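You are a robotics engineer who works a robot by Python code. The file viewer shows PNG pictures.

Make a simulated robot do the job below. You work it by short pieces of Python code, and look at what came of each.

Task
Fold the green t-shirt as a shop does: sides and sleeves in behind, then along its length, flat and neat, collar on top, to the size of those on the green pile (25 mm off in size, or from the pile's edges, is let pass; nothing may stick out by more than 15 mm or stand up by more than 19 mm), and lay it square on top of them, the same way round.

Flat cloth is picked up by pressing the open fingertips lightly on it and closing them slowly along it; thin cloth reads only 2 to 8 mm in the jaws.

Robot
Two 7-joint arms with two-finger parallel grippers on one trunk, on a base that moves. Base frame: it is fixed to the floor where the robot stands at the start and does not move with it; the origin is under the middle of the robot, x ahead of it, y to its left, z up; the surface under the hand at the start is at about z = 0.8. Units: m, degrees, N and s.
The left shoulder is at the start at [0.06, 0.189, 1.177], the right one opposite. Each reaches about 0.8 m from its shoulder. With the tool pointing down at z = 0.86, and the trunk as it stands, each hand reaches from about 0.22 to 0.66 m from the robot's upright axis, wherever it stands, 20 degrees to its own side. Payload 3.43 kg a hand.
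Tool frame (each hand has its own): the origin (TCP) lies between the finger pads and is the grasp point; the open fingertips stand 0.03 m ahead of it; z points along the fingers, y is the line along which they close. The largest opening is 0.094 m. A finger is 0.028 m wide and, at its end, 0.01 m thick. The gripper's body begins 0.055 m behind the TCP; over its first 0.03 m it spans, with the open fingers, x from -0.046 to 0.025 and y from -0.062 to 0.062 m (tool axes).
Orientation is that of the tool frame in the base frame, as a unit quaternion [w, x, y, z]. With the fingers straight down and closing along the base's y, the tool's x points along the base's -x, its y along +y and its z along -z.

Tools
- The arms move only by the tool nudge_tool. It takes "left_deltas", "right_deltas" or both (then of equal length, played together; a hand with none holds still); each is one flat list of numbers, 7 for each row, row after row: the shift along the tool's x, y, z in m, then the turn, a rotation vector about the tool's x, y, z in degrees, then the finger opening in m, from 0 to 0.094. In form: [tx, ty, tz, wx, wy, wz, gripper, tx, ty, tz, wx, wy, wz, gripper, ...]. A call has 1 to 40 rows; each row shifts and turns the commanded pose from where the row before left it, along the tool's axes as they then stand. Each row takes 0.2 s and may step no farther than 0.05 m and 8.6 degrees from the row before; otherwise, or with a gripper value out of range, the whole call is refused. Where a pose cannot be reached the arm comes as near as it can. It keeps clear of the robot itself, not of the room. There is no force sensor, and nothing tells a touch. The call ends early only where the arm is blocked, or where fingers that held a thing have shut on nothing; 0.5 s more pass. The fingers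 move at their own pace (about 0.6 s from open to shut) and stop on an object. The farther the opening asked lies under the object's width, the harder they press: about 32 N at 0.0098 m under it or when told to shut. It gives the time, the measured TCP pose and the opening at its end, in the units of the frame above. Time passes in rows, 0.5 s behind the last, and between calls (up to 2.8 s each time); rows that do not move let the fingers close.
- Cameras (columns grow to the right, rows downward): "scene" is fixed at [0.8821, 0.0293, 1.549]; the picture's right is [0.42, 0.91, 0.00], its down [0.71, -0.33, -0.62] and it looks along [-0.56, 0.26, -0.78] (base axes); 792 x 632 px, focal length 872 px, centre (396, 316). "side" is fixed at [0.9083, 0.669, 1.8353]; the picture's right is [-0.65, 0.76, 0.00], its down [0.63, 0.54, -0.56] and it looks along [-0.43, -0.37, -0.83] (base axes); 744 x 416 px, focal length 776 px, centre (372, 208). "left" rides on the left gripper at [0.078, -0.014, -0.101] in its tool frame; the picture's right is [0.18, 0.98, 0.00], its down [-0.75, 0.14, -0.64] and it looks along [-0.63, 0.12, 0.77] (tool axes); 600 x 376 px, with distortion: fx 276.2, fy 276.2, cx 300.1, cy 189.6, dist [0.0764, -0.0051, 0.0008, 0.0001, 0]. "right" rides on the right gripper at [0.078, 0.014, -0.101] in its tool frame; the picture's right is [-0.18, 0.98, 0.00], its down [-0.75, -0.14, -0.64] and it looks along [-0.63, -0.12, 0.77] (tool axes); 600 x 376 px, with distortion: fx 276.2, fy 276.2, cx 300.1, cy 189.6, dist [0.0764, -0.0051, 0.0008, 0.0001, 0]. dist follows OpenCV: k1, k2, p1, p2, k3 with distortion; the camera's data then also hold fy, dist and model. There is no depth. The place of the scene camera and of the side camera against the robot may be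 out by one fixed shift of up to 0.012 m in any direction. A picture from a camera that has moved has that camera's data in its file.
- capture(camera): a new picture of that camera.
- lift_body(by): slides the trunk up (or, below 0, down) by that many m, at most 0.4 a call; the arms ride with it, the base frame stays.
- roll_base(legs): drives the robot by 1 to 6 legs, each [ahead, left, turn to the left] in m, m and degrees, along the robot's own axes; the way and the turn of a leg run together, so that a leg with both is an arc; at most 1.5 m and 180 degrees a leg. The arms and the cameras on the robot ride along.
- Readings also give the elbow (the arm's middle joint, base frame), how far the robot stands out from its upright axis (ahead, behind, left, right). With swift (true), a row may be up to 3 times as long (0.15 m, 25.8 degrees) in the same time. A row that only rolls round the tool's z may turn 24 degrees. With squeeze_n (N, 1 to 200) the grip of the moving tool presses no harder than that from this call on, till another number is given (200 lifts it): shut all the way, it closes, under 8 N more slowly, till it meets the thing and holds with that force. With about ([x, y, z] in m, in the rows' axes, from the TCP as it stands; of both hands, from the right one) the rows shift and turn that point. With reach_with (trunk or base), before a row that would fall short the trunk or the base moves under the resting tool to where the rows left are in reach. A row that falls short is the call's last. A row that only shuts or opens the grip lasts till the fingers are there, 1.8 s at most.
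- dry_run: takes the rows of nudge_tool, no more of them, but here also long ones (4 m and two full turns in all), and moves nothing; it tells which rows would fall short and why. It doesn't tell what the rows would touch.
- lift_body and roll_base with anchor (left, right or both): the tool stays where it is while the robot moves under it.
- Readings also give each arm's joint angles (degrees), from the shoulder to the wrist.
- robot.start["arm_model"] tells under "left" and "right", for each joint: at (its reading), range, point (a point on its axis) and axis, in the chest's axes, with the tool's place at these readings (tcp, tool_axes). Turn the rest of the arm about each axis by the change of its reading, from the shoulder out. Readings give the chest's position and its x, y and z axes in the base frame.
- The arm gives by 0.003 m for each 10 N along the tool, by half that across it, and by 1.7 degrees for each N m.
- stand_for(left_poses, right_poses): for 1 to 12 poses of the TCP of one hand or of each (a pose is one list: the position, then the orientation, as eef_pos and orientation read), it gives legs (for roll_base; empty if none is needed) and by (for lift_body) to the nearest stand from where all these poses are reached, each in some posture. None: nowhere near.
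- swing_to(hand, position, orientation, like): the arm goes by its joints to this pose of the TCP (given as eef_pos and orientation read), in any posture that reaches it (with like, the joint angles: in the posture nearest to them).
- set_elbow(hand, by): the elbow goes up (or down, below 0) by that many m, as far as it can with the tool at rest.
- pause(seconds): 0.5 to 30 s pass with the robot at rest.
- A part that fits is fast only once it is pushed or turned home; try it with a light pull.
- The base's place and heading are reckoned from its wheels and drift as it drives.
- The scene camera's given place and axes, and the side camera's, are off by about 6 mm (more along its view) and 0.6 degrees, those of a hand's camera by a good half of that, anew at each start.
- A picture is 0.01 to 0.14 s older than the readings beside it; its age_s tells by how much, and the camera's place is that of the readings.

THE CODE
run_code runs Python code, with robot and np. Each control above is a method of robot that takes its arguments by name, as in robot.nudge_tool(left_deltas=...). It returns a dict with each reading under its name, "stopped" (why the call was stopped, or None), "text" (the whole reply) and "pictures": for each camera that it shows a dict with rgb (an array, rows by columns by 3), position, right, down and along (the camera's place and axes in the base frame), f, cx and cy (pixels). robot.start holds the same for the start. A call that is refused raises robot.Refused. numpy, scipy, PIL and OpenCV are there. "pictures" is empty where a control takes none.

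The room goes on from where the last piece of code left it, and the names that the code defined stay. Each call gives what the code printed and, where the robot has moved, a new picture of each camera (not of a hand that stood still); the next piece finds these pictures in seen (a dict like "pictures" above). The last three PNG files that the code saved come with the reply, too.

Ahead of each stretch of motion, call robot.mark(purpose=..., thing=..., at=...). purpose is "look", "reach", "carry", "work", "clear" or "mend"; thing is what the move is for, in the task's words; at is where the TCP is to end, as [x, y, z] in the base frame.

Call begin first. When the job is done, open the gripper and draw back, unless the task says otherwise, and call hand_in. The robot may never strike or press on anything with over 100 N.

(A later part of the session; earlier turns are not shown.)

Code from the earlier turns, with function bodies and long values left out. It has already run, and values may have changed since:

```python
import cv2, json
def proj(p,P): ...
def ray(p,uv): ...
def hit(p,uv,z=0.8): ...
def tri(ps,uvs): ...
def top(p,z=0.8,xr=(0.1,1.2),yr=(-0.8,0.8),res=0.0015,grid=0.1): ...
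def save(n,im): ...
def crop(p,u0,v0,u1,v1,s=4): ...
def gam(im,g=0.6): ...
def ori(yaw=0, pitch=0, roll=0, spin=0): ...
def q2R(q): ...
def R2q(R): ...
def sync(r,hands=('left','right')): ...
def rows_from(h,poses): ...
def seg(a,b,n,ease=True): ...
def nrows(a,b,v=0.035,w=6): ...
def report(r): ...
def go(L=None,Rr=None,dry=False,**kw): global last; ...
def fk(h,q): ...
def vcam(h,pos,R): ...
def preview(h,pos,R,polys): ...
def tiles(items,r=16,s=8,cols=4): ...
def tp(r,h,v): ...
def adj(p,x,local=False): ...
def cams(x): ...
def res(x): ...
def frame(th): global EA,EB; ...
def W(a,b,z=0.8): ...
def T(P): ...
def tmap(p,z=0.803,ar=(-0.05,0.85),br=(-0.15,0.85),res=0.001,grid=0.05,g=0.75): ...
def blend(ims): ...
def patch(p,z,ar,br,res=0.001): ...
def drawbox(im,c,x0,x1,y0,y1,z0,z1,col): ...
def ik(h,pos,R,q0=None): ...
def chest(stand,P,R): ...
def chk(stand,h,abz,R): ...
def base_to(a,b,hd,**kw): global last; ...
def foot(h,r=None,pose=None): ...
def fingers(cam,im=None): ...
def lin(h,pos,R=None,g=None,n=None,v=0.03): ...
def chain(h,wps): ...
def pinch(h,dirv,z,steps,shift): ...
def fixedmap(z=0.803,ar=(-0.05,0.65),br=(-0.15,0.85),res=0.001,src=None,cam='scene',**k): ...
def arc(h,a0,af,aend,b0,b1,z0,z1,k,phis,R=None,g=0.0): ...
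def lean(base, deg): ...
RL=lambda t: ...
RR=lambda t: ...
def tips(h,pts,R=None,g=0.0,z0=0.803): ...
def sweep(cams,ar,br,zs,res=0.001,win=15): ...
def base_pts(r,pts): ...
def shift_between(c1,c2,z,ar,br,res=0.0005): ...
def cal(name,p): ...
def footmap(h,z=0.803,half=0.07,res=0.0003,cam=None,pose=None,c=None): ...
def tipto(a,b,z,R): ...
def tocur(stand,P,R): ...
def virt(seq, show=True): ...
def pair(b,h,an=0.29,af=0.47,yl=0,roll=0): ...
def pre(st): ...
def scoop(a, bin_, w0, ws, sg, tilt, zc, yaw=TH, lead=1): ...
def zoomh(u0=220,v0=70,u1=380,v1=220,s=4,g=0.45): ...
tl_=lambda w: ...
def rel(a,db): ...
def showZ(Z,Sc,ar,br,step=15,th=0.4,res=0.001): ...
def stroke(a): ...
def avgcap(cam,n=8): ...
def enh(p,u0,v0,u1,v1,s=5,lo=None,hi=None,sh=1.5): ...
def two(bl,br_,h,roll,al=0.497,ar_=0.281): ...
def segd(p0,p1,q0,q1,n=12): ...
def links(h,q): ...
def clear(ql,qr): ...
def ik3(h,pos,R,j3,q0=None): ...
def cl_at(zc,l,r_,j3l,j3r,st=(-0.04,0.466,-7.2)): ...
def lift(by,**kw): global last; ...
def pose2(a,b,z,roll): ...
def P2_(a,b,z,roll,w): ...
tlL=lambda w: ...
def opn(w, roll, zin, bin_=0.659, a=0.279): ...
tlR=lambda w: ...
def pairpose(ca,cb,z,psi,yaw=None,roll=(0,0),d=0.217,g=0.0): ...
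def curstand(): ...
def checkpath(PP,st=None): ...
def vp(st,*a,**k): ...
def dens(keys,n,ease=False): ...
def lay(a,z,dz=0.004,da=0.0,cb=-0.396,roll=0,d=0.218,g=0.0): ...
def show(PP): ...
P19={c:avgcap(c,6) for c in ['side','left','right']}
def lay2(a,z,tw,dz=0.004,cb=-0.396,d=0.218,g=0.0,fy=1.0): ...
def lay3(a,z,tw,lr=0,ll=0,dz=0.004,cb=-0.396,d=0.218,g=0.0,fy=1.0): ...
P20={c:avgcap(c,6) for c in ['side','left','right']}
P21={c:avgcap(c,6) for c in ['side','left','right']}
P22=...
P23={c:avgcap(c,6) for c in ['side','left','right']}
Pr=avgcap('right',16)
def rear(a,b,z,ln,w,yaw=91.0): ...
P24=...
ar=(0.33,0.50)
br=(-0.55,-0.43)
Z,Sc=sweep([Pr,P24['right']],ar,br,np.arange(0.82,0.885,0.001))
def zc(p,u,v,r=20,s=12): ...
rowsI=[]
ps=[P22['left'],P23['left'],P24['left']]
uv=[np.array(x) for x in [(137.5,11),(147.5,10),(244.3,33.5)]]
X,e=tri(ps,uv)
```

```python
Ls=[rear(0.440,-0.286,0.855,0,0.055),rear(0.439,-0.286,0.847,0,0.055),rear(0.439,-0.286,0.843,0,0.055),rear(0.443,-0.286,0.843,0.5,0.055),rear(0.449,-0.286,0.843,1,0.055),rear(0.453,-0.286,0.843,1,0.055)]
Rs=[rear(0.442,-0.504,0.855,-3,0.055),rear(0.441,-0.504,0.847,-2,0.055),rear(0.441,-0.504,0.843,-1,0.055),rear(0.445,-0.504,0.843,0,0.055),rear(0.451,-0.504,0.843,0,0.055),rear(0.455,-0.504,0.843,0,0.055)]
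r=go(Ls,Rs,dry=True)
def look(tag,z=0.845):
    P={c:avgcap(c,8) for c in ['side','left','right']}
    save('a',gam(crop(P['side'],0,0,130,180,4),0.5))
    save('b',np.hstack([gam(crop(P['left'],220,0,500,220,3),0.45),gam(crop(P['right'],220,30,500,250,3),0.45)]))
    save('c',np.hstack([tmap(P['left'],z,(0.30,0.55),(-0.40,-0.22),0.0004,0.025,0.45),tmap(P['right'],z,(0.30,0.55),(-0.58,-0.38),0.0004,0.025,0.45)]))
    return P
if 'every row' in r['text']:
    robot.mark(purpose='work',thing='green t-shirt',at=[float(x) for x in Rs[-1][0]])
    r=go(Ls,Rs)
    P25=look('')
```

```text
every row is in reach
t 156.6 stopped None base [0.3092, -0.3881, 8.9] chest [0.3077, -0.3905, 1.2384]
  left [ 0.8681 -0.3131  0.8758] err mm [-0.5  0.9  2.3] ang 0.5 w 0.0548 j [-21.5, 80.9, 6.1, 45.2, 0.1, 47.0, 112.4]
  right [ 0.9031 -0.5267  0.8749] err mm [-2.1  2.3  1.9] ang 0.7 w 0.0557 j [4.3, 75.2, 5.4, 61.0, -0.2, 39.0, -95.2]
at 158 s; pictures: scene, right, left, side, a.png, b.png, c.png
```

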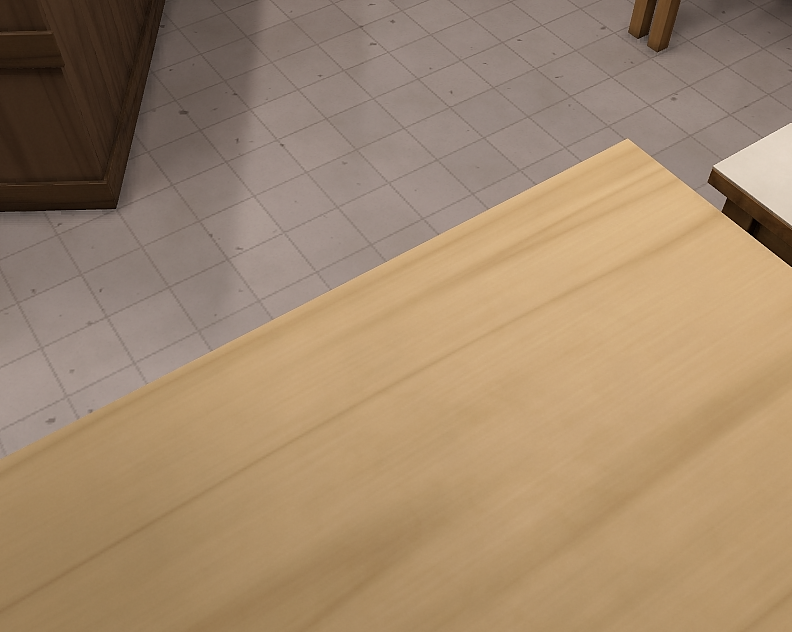

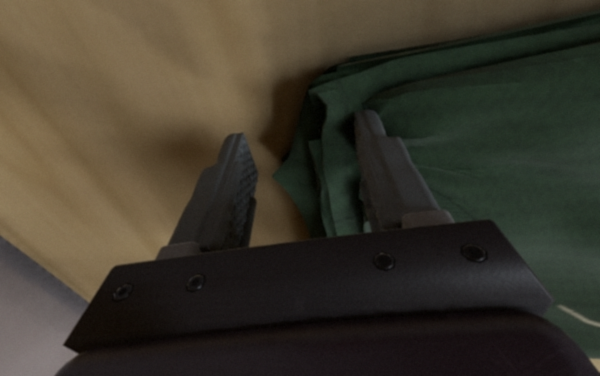

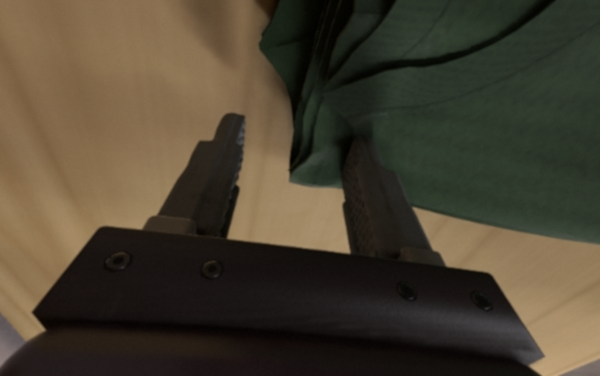

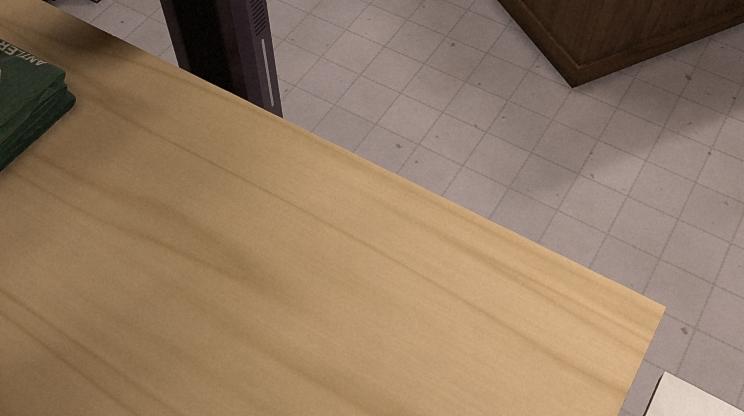

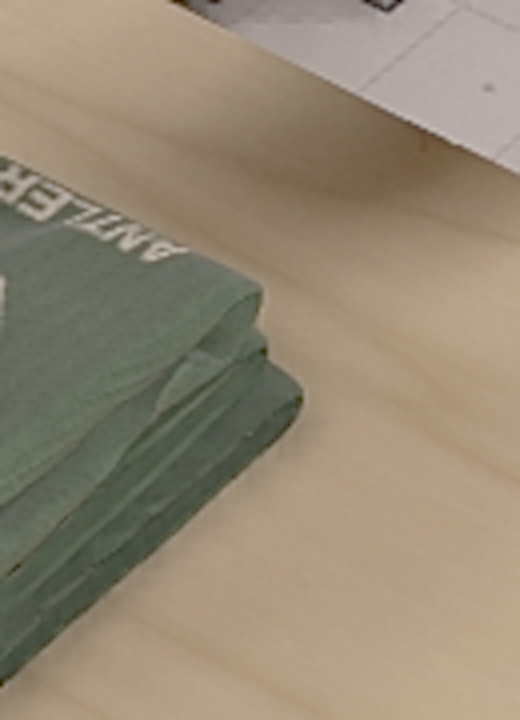

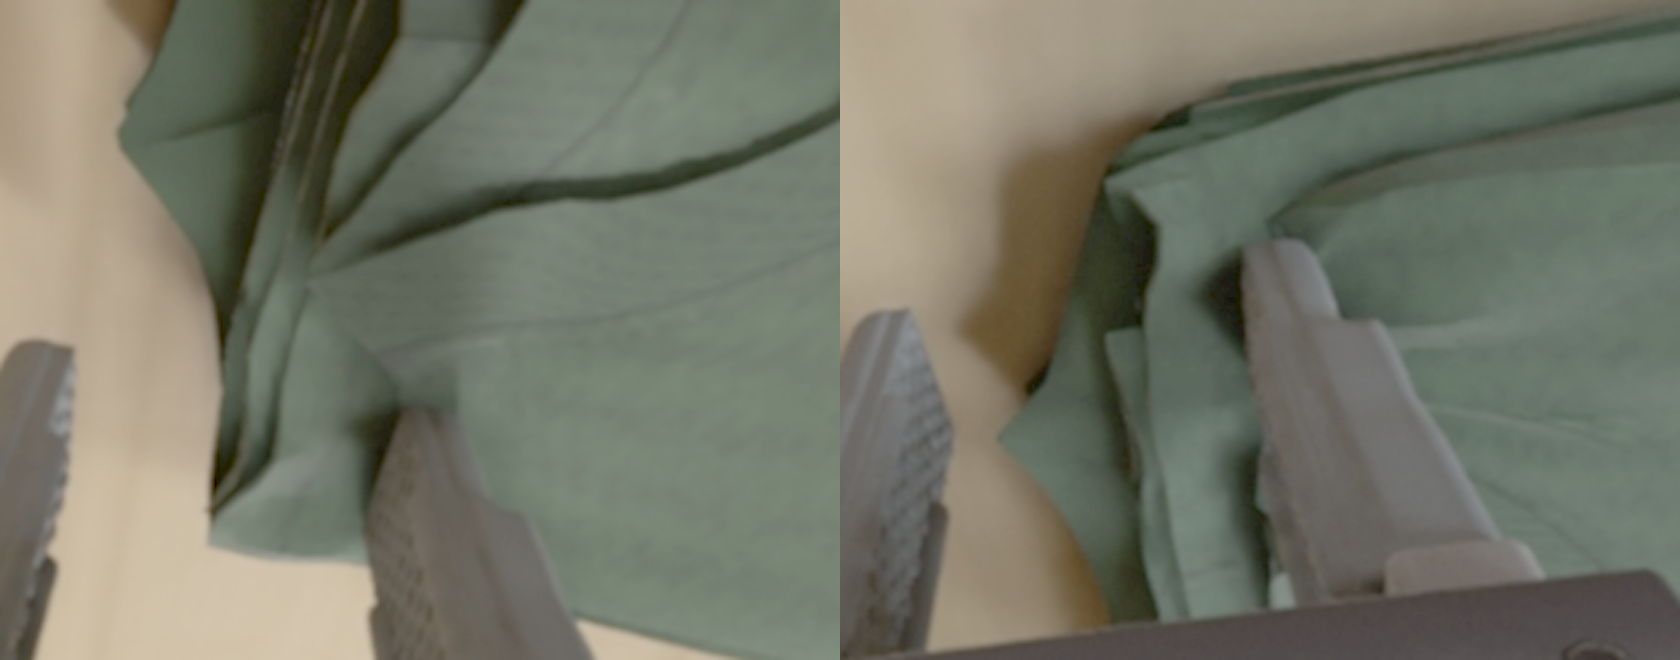

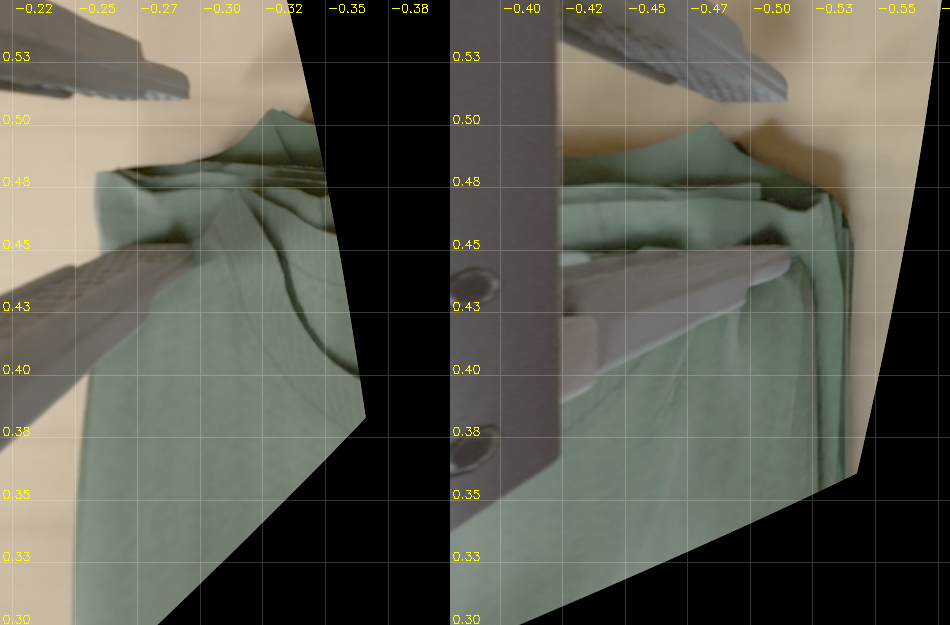

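```python
Ls=[rear(0.456,-0.286,0.844,1,0.05),rear(0.461,-0.286,0.844,1.5,0.05),rear(0.465,-0.286,0.844,2,0.05)]
Rs=[rear(0.458,-0.504,0.8435,0,0.05),rear(0.463,-0.504,0.8435,0,0.05),rear(0.467,-0.504,0.8435,0,0.05)]
r=go(Ls,Rs,dry=True)
if 'every row' in r['text']:
    robot.mark(purpose='work',thing='green t-shirt',at=[float(x) for x in Rs[-1][0]])
    r=go(Ls,Rs)
    P26=look('')
    print(shift_between(P25['left'],P26['left'],0.85,(0.385,0.455),(-0.35,-0.30)))
    print(shift_between(cal('side',P25['side']),cal('side',P26['side']),0.862,(0.14,0.23),(-0.38,-0.28)))
    print(shift_between(cal('side',P24['side']),cal('side',P25['side']),0.862,(0.14,0.23),(-0.38,-0.28)))
```

```text
every row is in reach
t 159.4 stopped None base [0.3093, -0.3881, 8.9] chest [0.3098, -0.3903, 1.2384]
  left [ 0.8778 -0.3118  0.8757] err mm [0.3 0.9 0.8] ang 0.3 w 0.0499 j [-21.4, 82.4, 5.1, 43.2, -0.7, 47.5, 112.9]
  right [ 0.9135 -0.5249  0.8741] err mm [-1.1  2.6  0.6] ang 0.3 w 0.0499 j [4.2, 76.9, 4.3, 58.4, -0.2, 40.4, -95.2]
(np.float64(-0.0015), np.float64(0.0005), 0.9382614493370056)
(np.float64(0.0), np.float64(0.0), 0.9852278232574463)
(np.float64(0.0005), np.float64(0.0), 0.9322864413261414)
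at 160 s; pictures: scene, right, left, side, a.png, b.png, c.png
```

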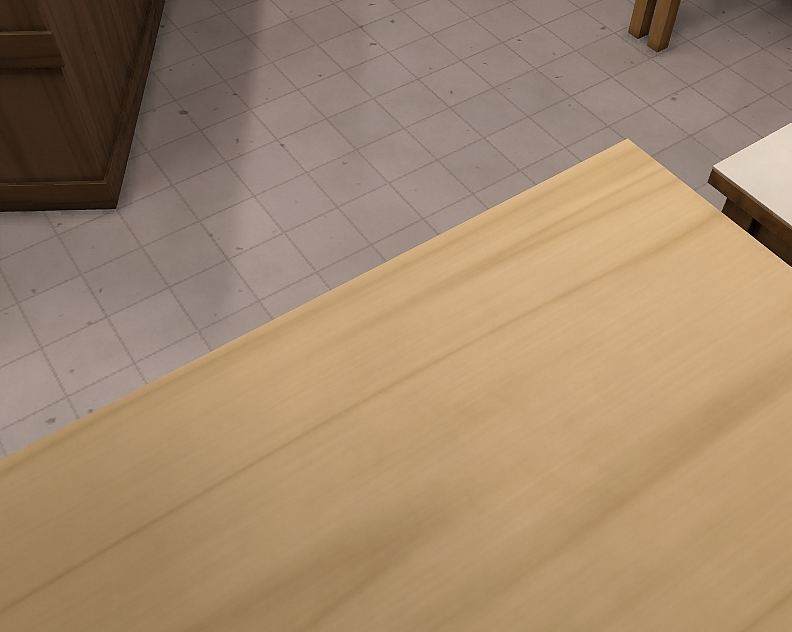

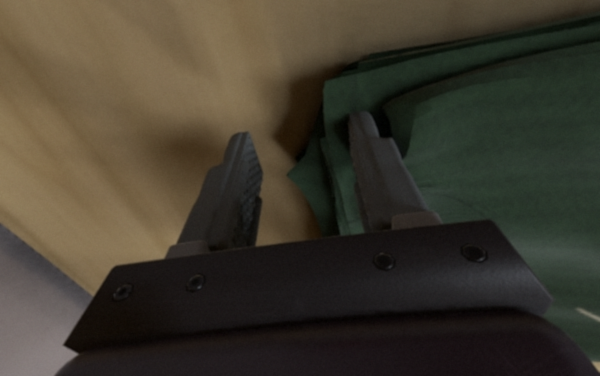

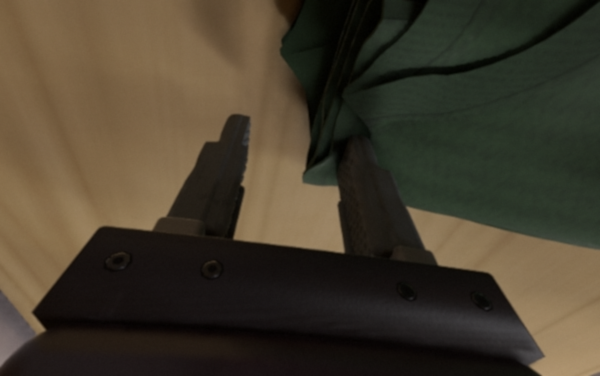

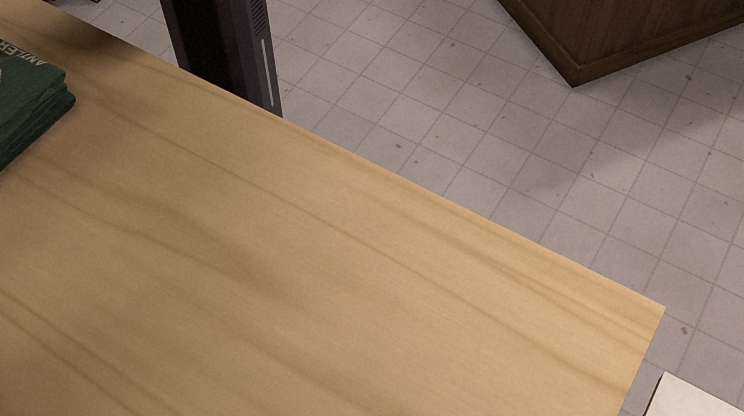

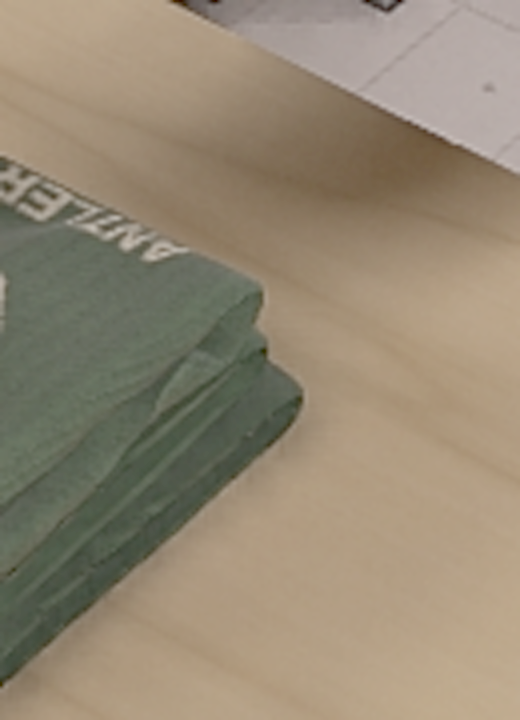

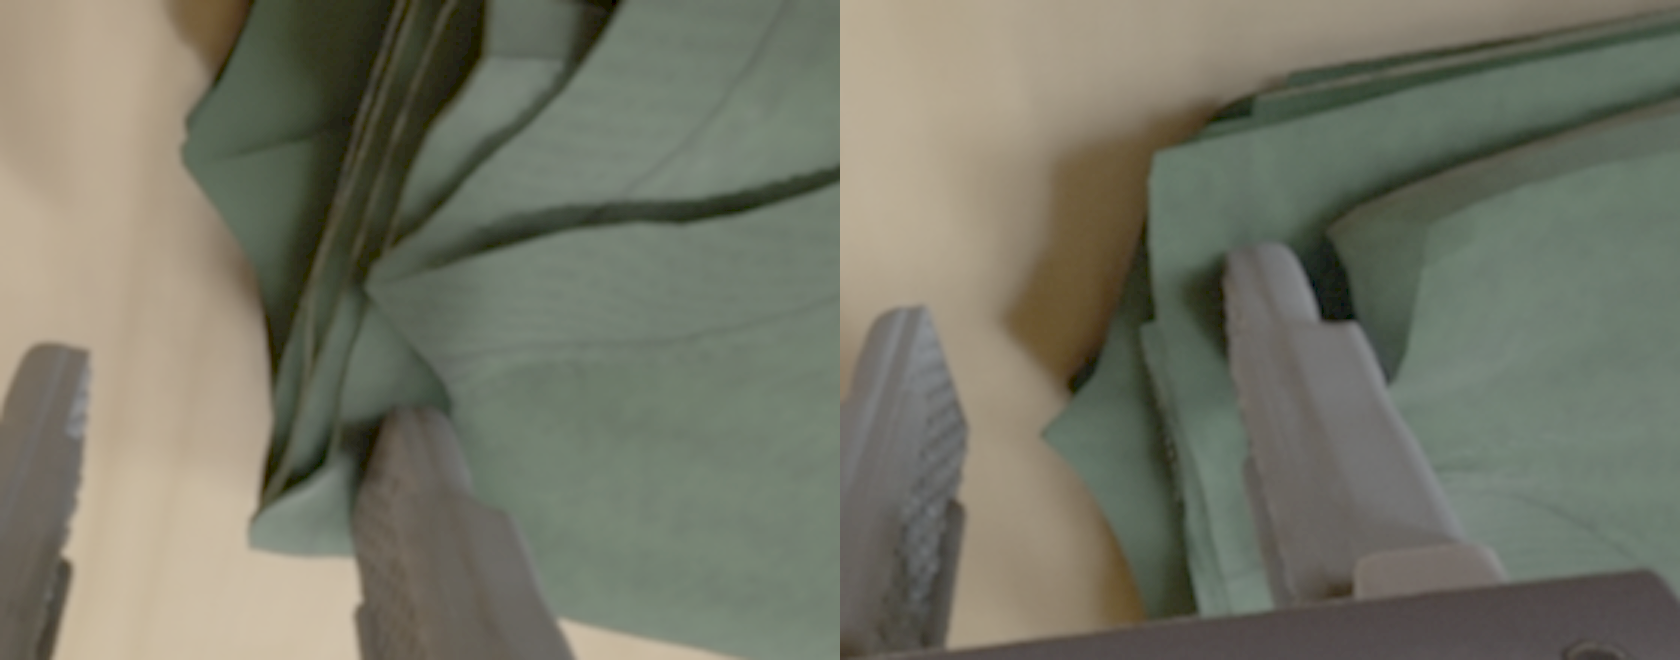

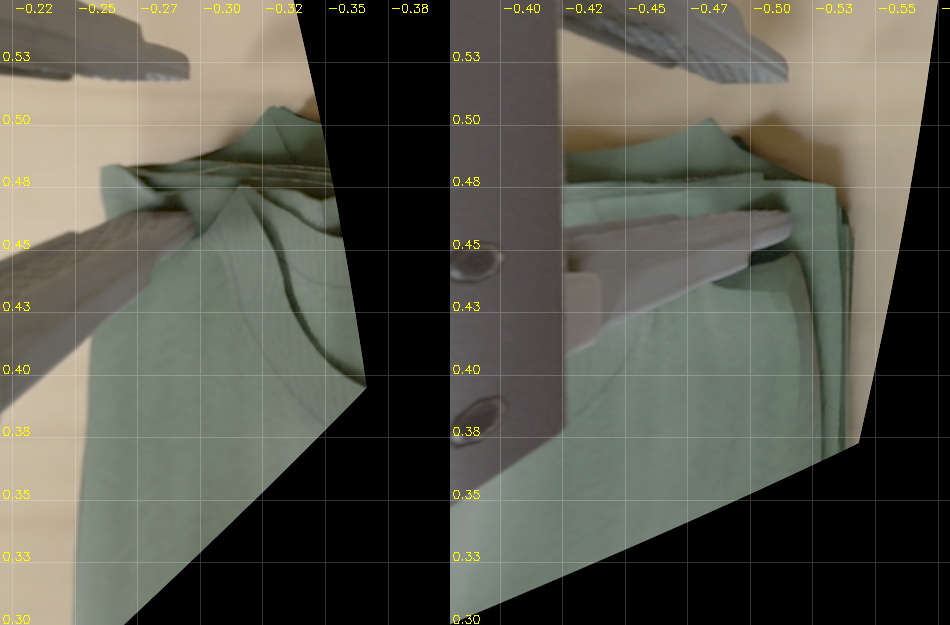

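```python
Ls=[rear(0.466,-0.286,0.855,1,0.05),rear(0.462,-0.286,0.868,0,0.048),rear(0.447,-0.286,0.877,-2,0.046),rear(0.430,-0.286,0.876,-4.5,0.046),rear(0.421,-0.286,0.867,-5.5,0.046),rear(0.420,-0.286,0.857,-5.5,0.046),rear(0.420,-0.286,0.851,-5.5,0.046)]
Rs=[rear(0.468,-0.504,0.855,0,0.05),rear(0.463,-0.503,0.868,-1,0.048),rear(0.447,-0.502,0.877,-3,0.046),rear(0.429,-0.501,0.876,-5,0.046),rear(0.418,-0.500,0.867,-5.5,0.046),rear(0.417,-0.500,0.857,-5.5,0.046),rear(0.417,-0.500,0.851,-5.5,0.046)]
r=go(Ls,Rs,dry=True)
if 'every row' in r['text']:
    robot.mark(purpose='mend',thing='green t-shirt',at=[float(x) for x in Rs[-1][0]])
    r=go(Ls,Rs)
    P27=look('',0.85)
```

```text
every row is in reach
t 161.5 stopped None base [0.3093, -0.3881, 8.9] chest [0.3097, -0.3903, 1.2385]
  left [ 0.8353 -0.3185  0.8788] err mm [0.4 1.  0.1] ang 0.1 w 0.0458 j [-22.1, 76.9, 8.4, 50.3, 2.6, 49.5, 111.3]
  right [ 0.8646 -0.5288  0.8786] err mm [-0.8  2.5 -0.1] ang 0.2 w 0.0458 j [4.0, 69.5, 8.9, 68.5, -0.7, 38.3, -94.6]
at 162 s; pictures: scene, right, left, side, a.png, b.png, c.png
```

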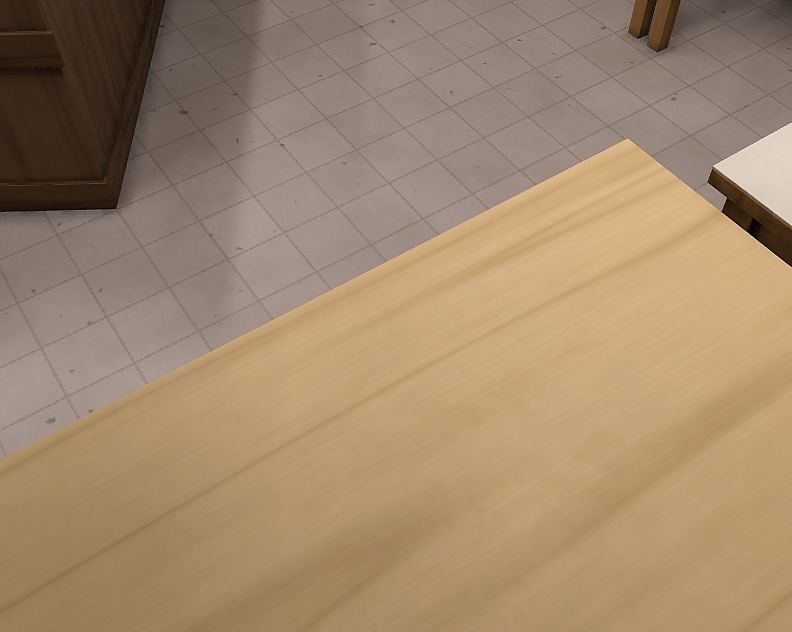

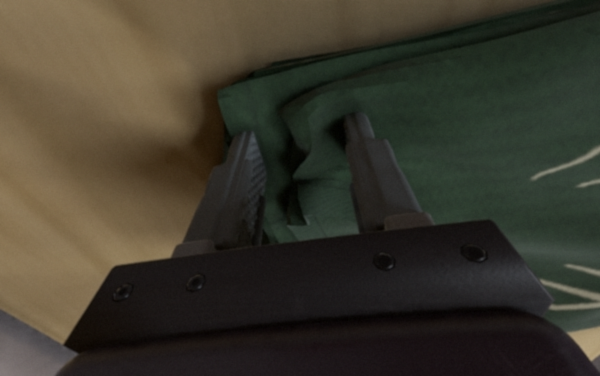

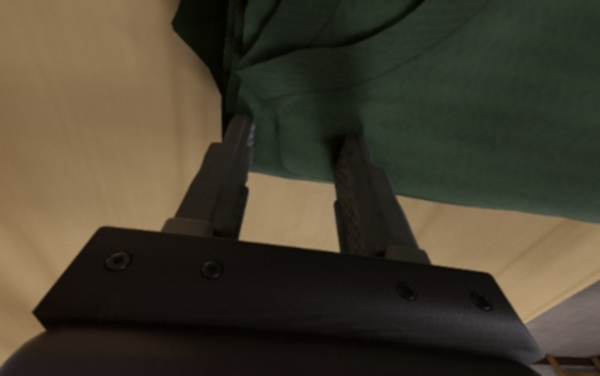

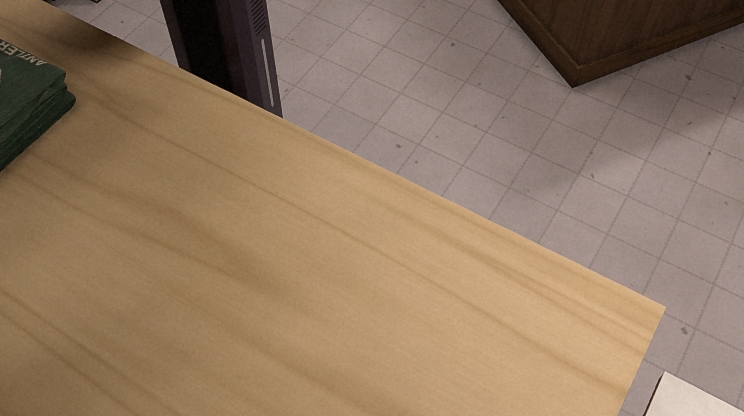

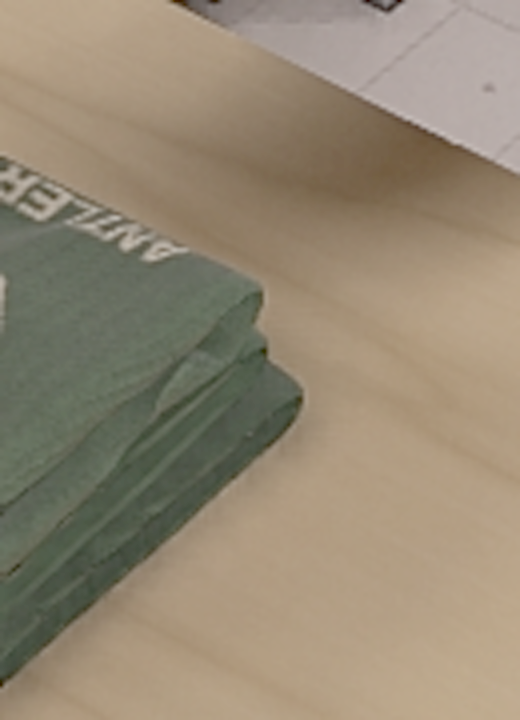

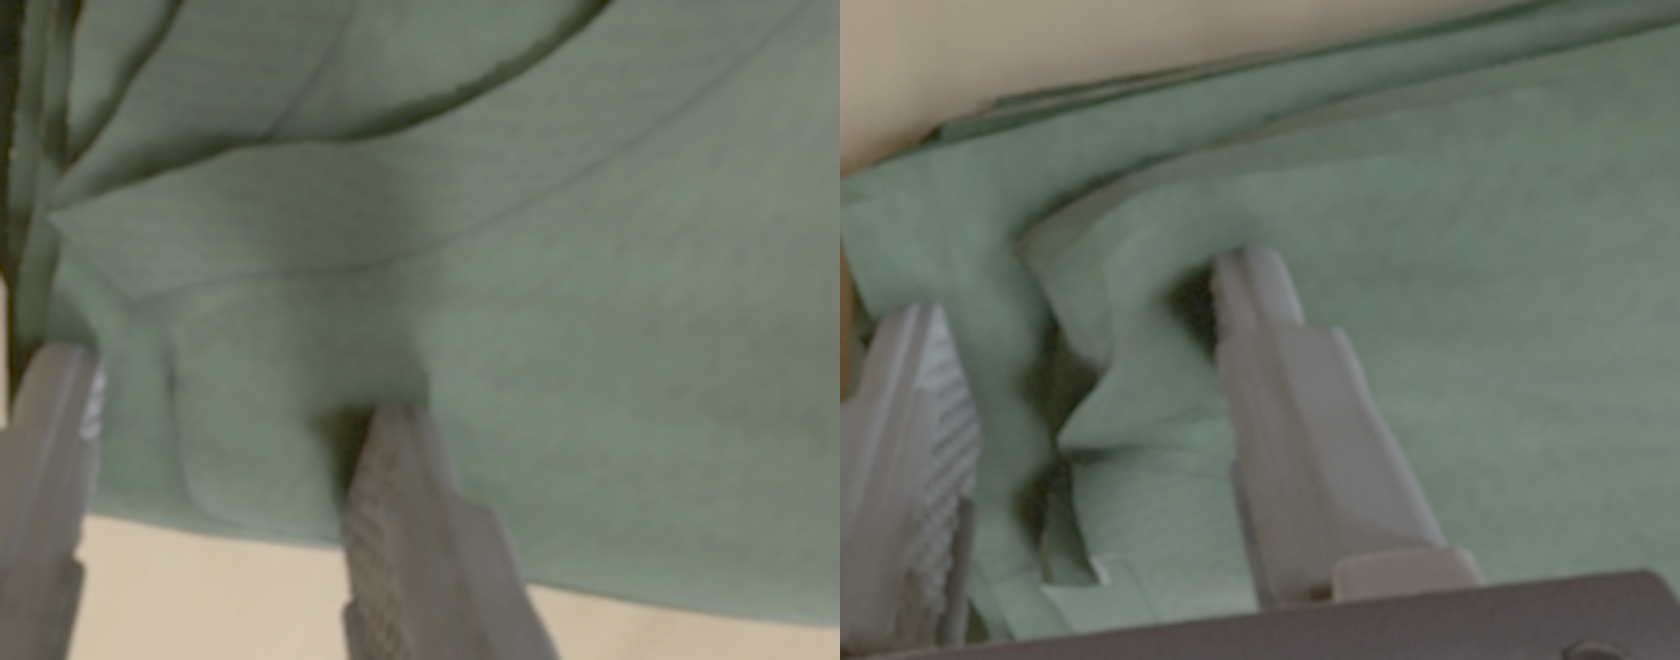

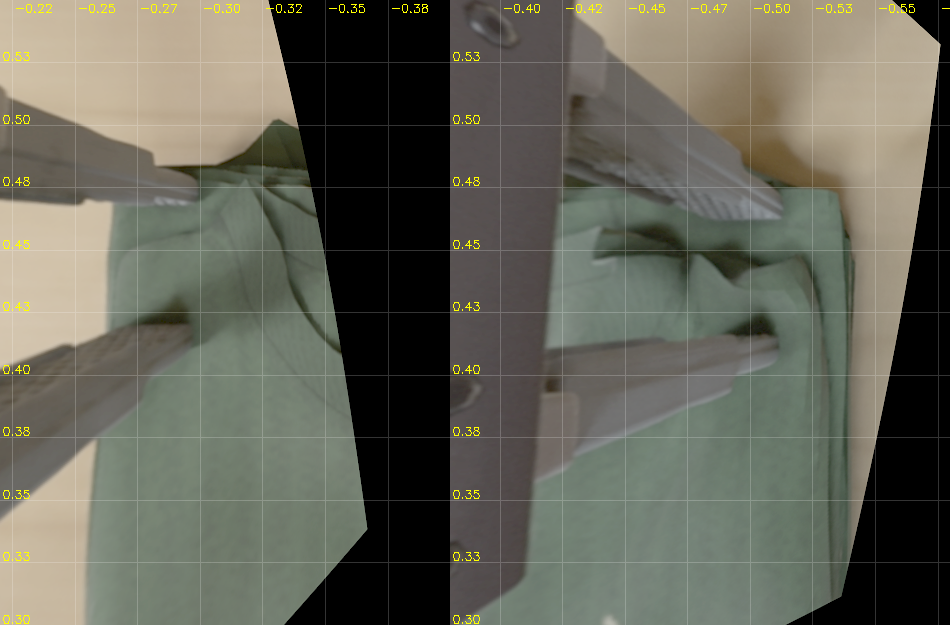

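```python
ws=[0.046,0.040,0.034,0.028,0.022,0.016,0.008,0.0,0.0,0.0]
def rear2(a,b,z,ln,w):
    p,R,_=rear(a,b,z,ln,max(w,0.005)); return (p,R,w)
Ls=[rear2(0.421,-0.286,0.8478+(0.0008 if i>5 else 0),-5.5,w) for i,w in enumerate(ws)]
Rs=[rear2(0.416,-0.500,0.848+(0.0008 if i>5 else 0),-2.5,w) for i,w in enumerate(ws)]
r=go(Ls,Rs,dry=True)
if 'every row' in r['text']:
    robot.mark(purpose='reach',thing='green t-shirt',at=[float(x) for x in Rs[-1][0]])
    r=go(Ls,Rs)
    P28=look('',0.85)
```

```text
every row is in reach
t 163.9 stopped None base [0.3093, -0.3881, 8.9] chest [0.3088, -0.3901, 1.2386]
  left [ 0.8161 -0.3218  0.8807] err mm [0.4 1.1 2.5] ang 0.5 w 0.0035 j [-22.8, 71.6, 12.1, 56.7, 3.6, 44.4, 111.4]
  right [ 0.8417 -0.5323  0.8798] err mm [-1.   2.9  1.1] ang 0.3 w 0.0038 j [4.3, 63.1, 13.5, 77.2, -0.7, 28.4, -94.8]
at 164 s; pictures: scene, right, left, side, a.png, b.png, c.png
```

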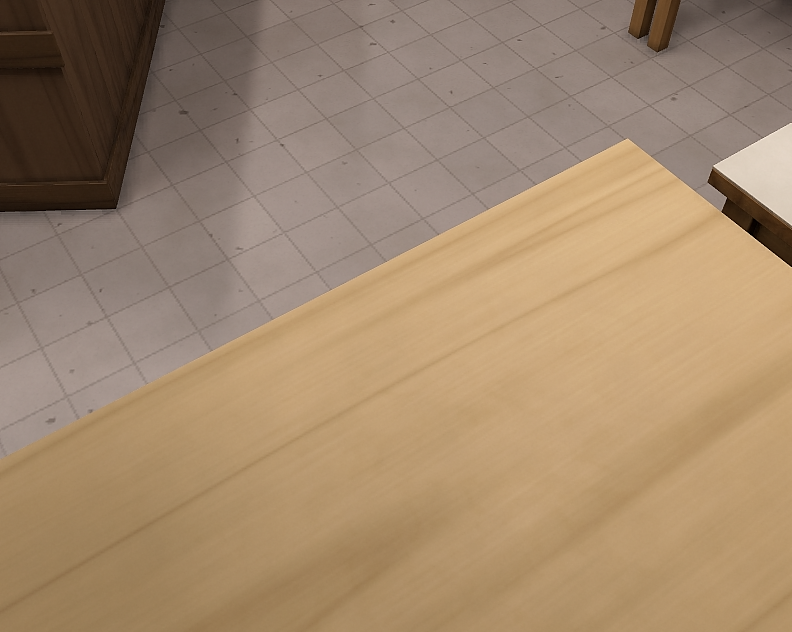

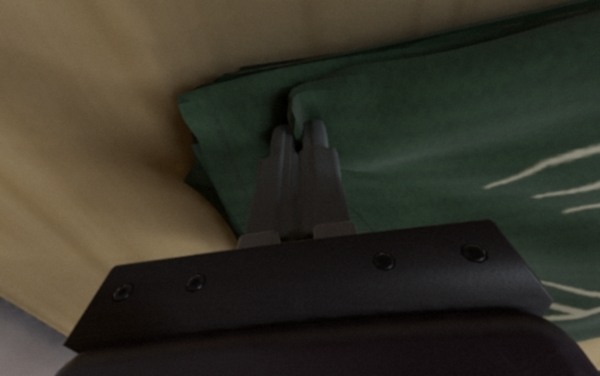

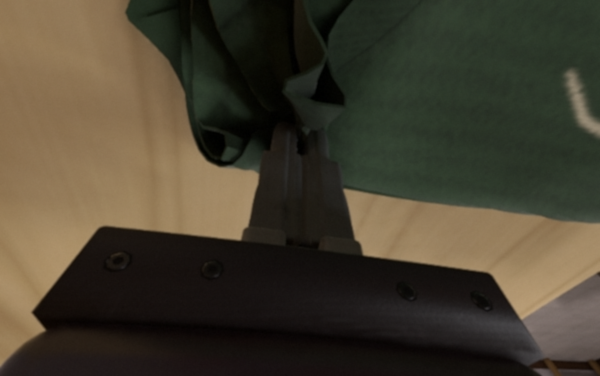

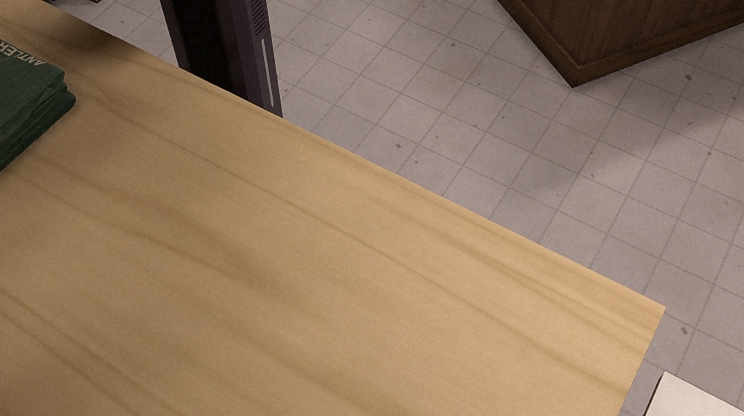

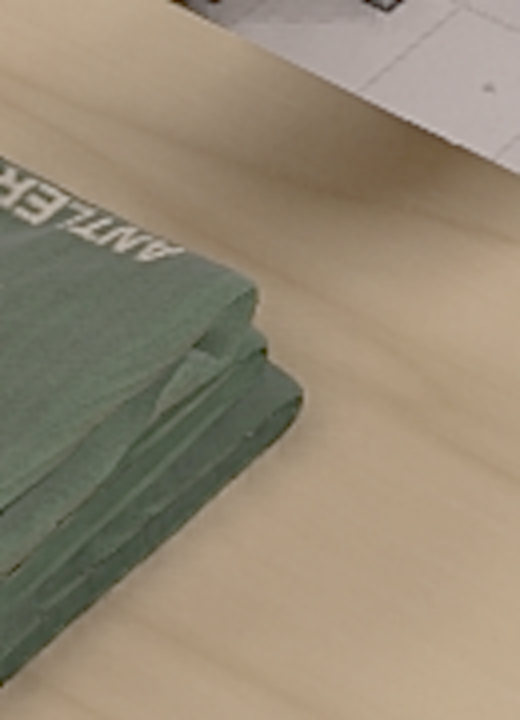

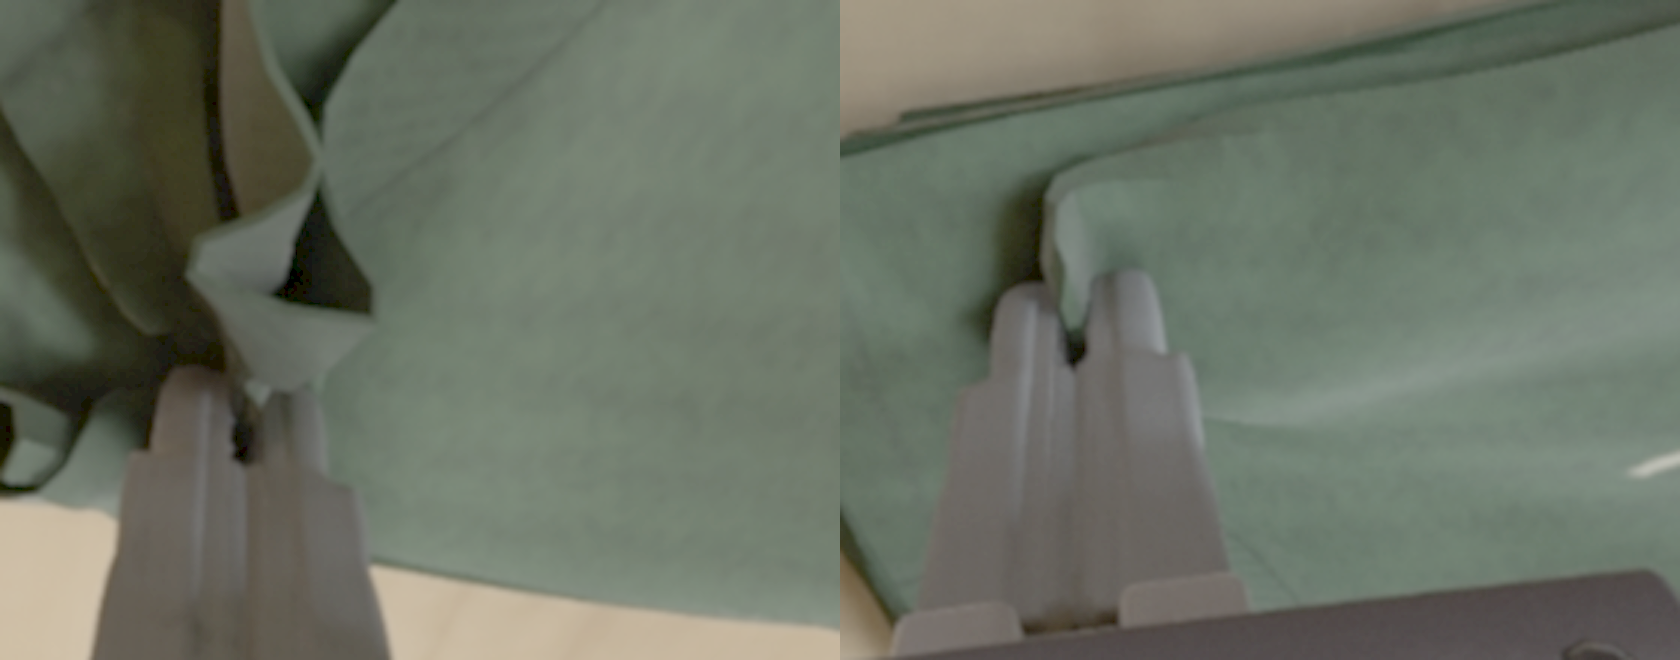

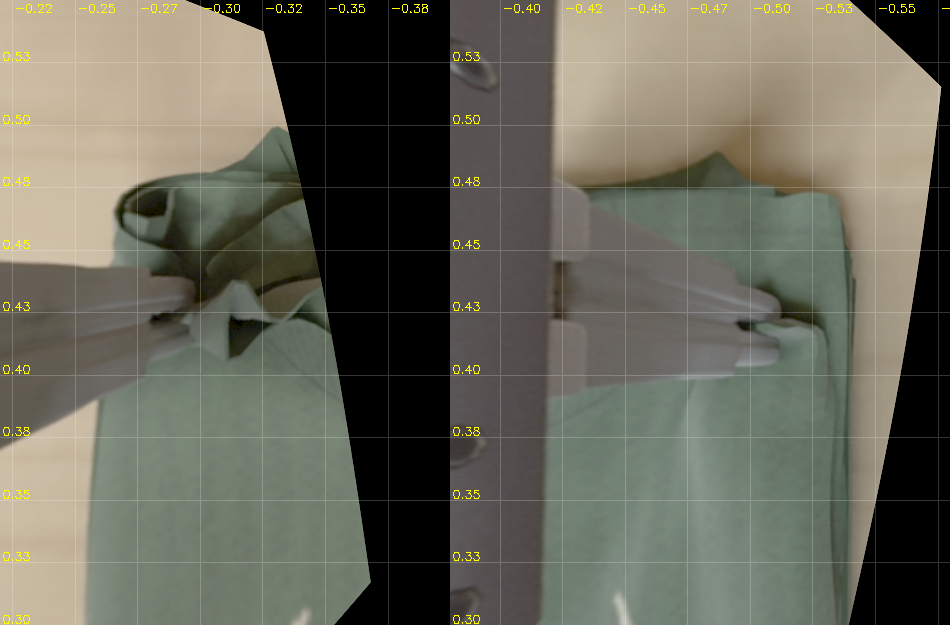

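```python
Ls=[rear2(0.423,-0.286,0.853,-5.5,0.0),rear2(0.426,-0.286,0.860,-5.5,0.0),rear2(0.429,-0.286,0.867,-5.5,0.0)]
Rs=[rear2(0.418,-0.500,0.853,-3,0.0),rear2(0.421,-0.500,0.860,-4,0.0),rear2(0.424,-0.500,0.867,-5,0.0)]
robot.mark(purpose='work',thing='green t-shirt',at=[float(x) for x in Rs[-1][0]])
r=go(Ls,Rs)
P29=look('',0.85)
save('b',np.hstack([gam(crop(P29['left'],140,0,420,220,3),0.45),gam(crop(P29['right'],150,30,430,250,3),0.45)]))
save('a',enh(P29['left'],170,0,380,190,6,sh=1.0))
```

```text
t 165.1 stopped None base [0.3093, -0.3881, 8.9] chest [0.3092, -0.3902, 1.2383]
  left [ 0.8242 -0.32    0.8964] err mm [ 0.6  1.6 -0.2] ang 0.4 w 0.0035 j [-22.4, 70.7, 11.0, 56.2, 3.3, 47.0, 111.2]
  right [ 0.8507 -0.5308  0.897 ] err mm [-1.2  3.   0.3] ang 0.4 w 0.0038 j [4.0, 63.5, 11.2, 74.7, -1.3, 35.3, -94.2]
at 165 s; pictures: scene, right, left, side, c.png, b.png, a.png
```

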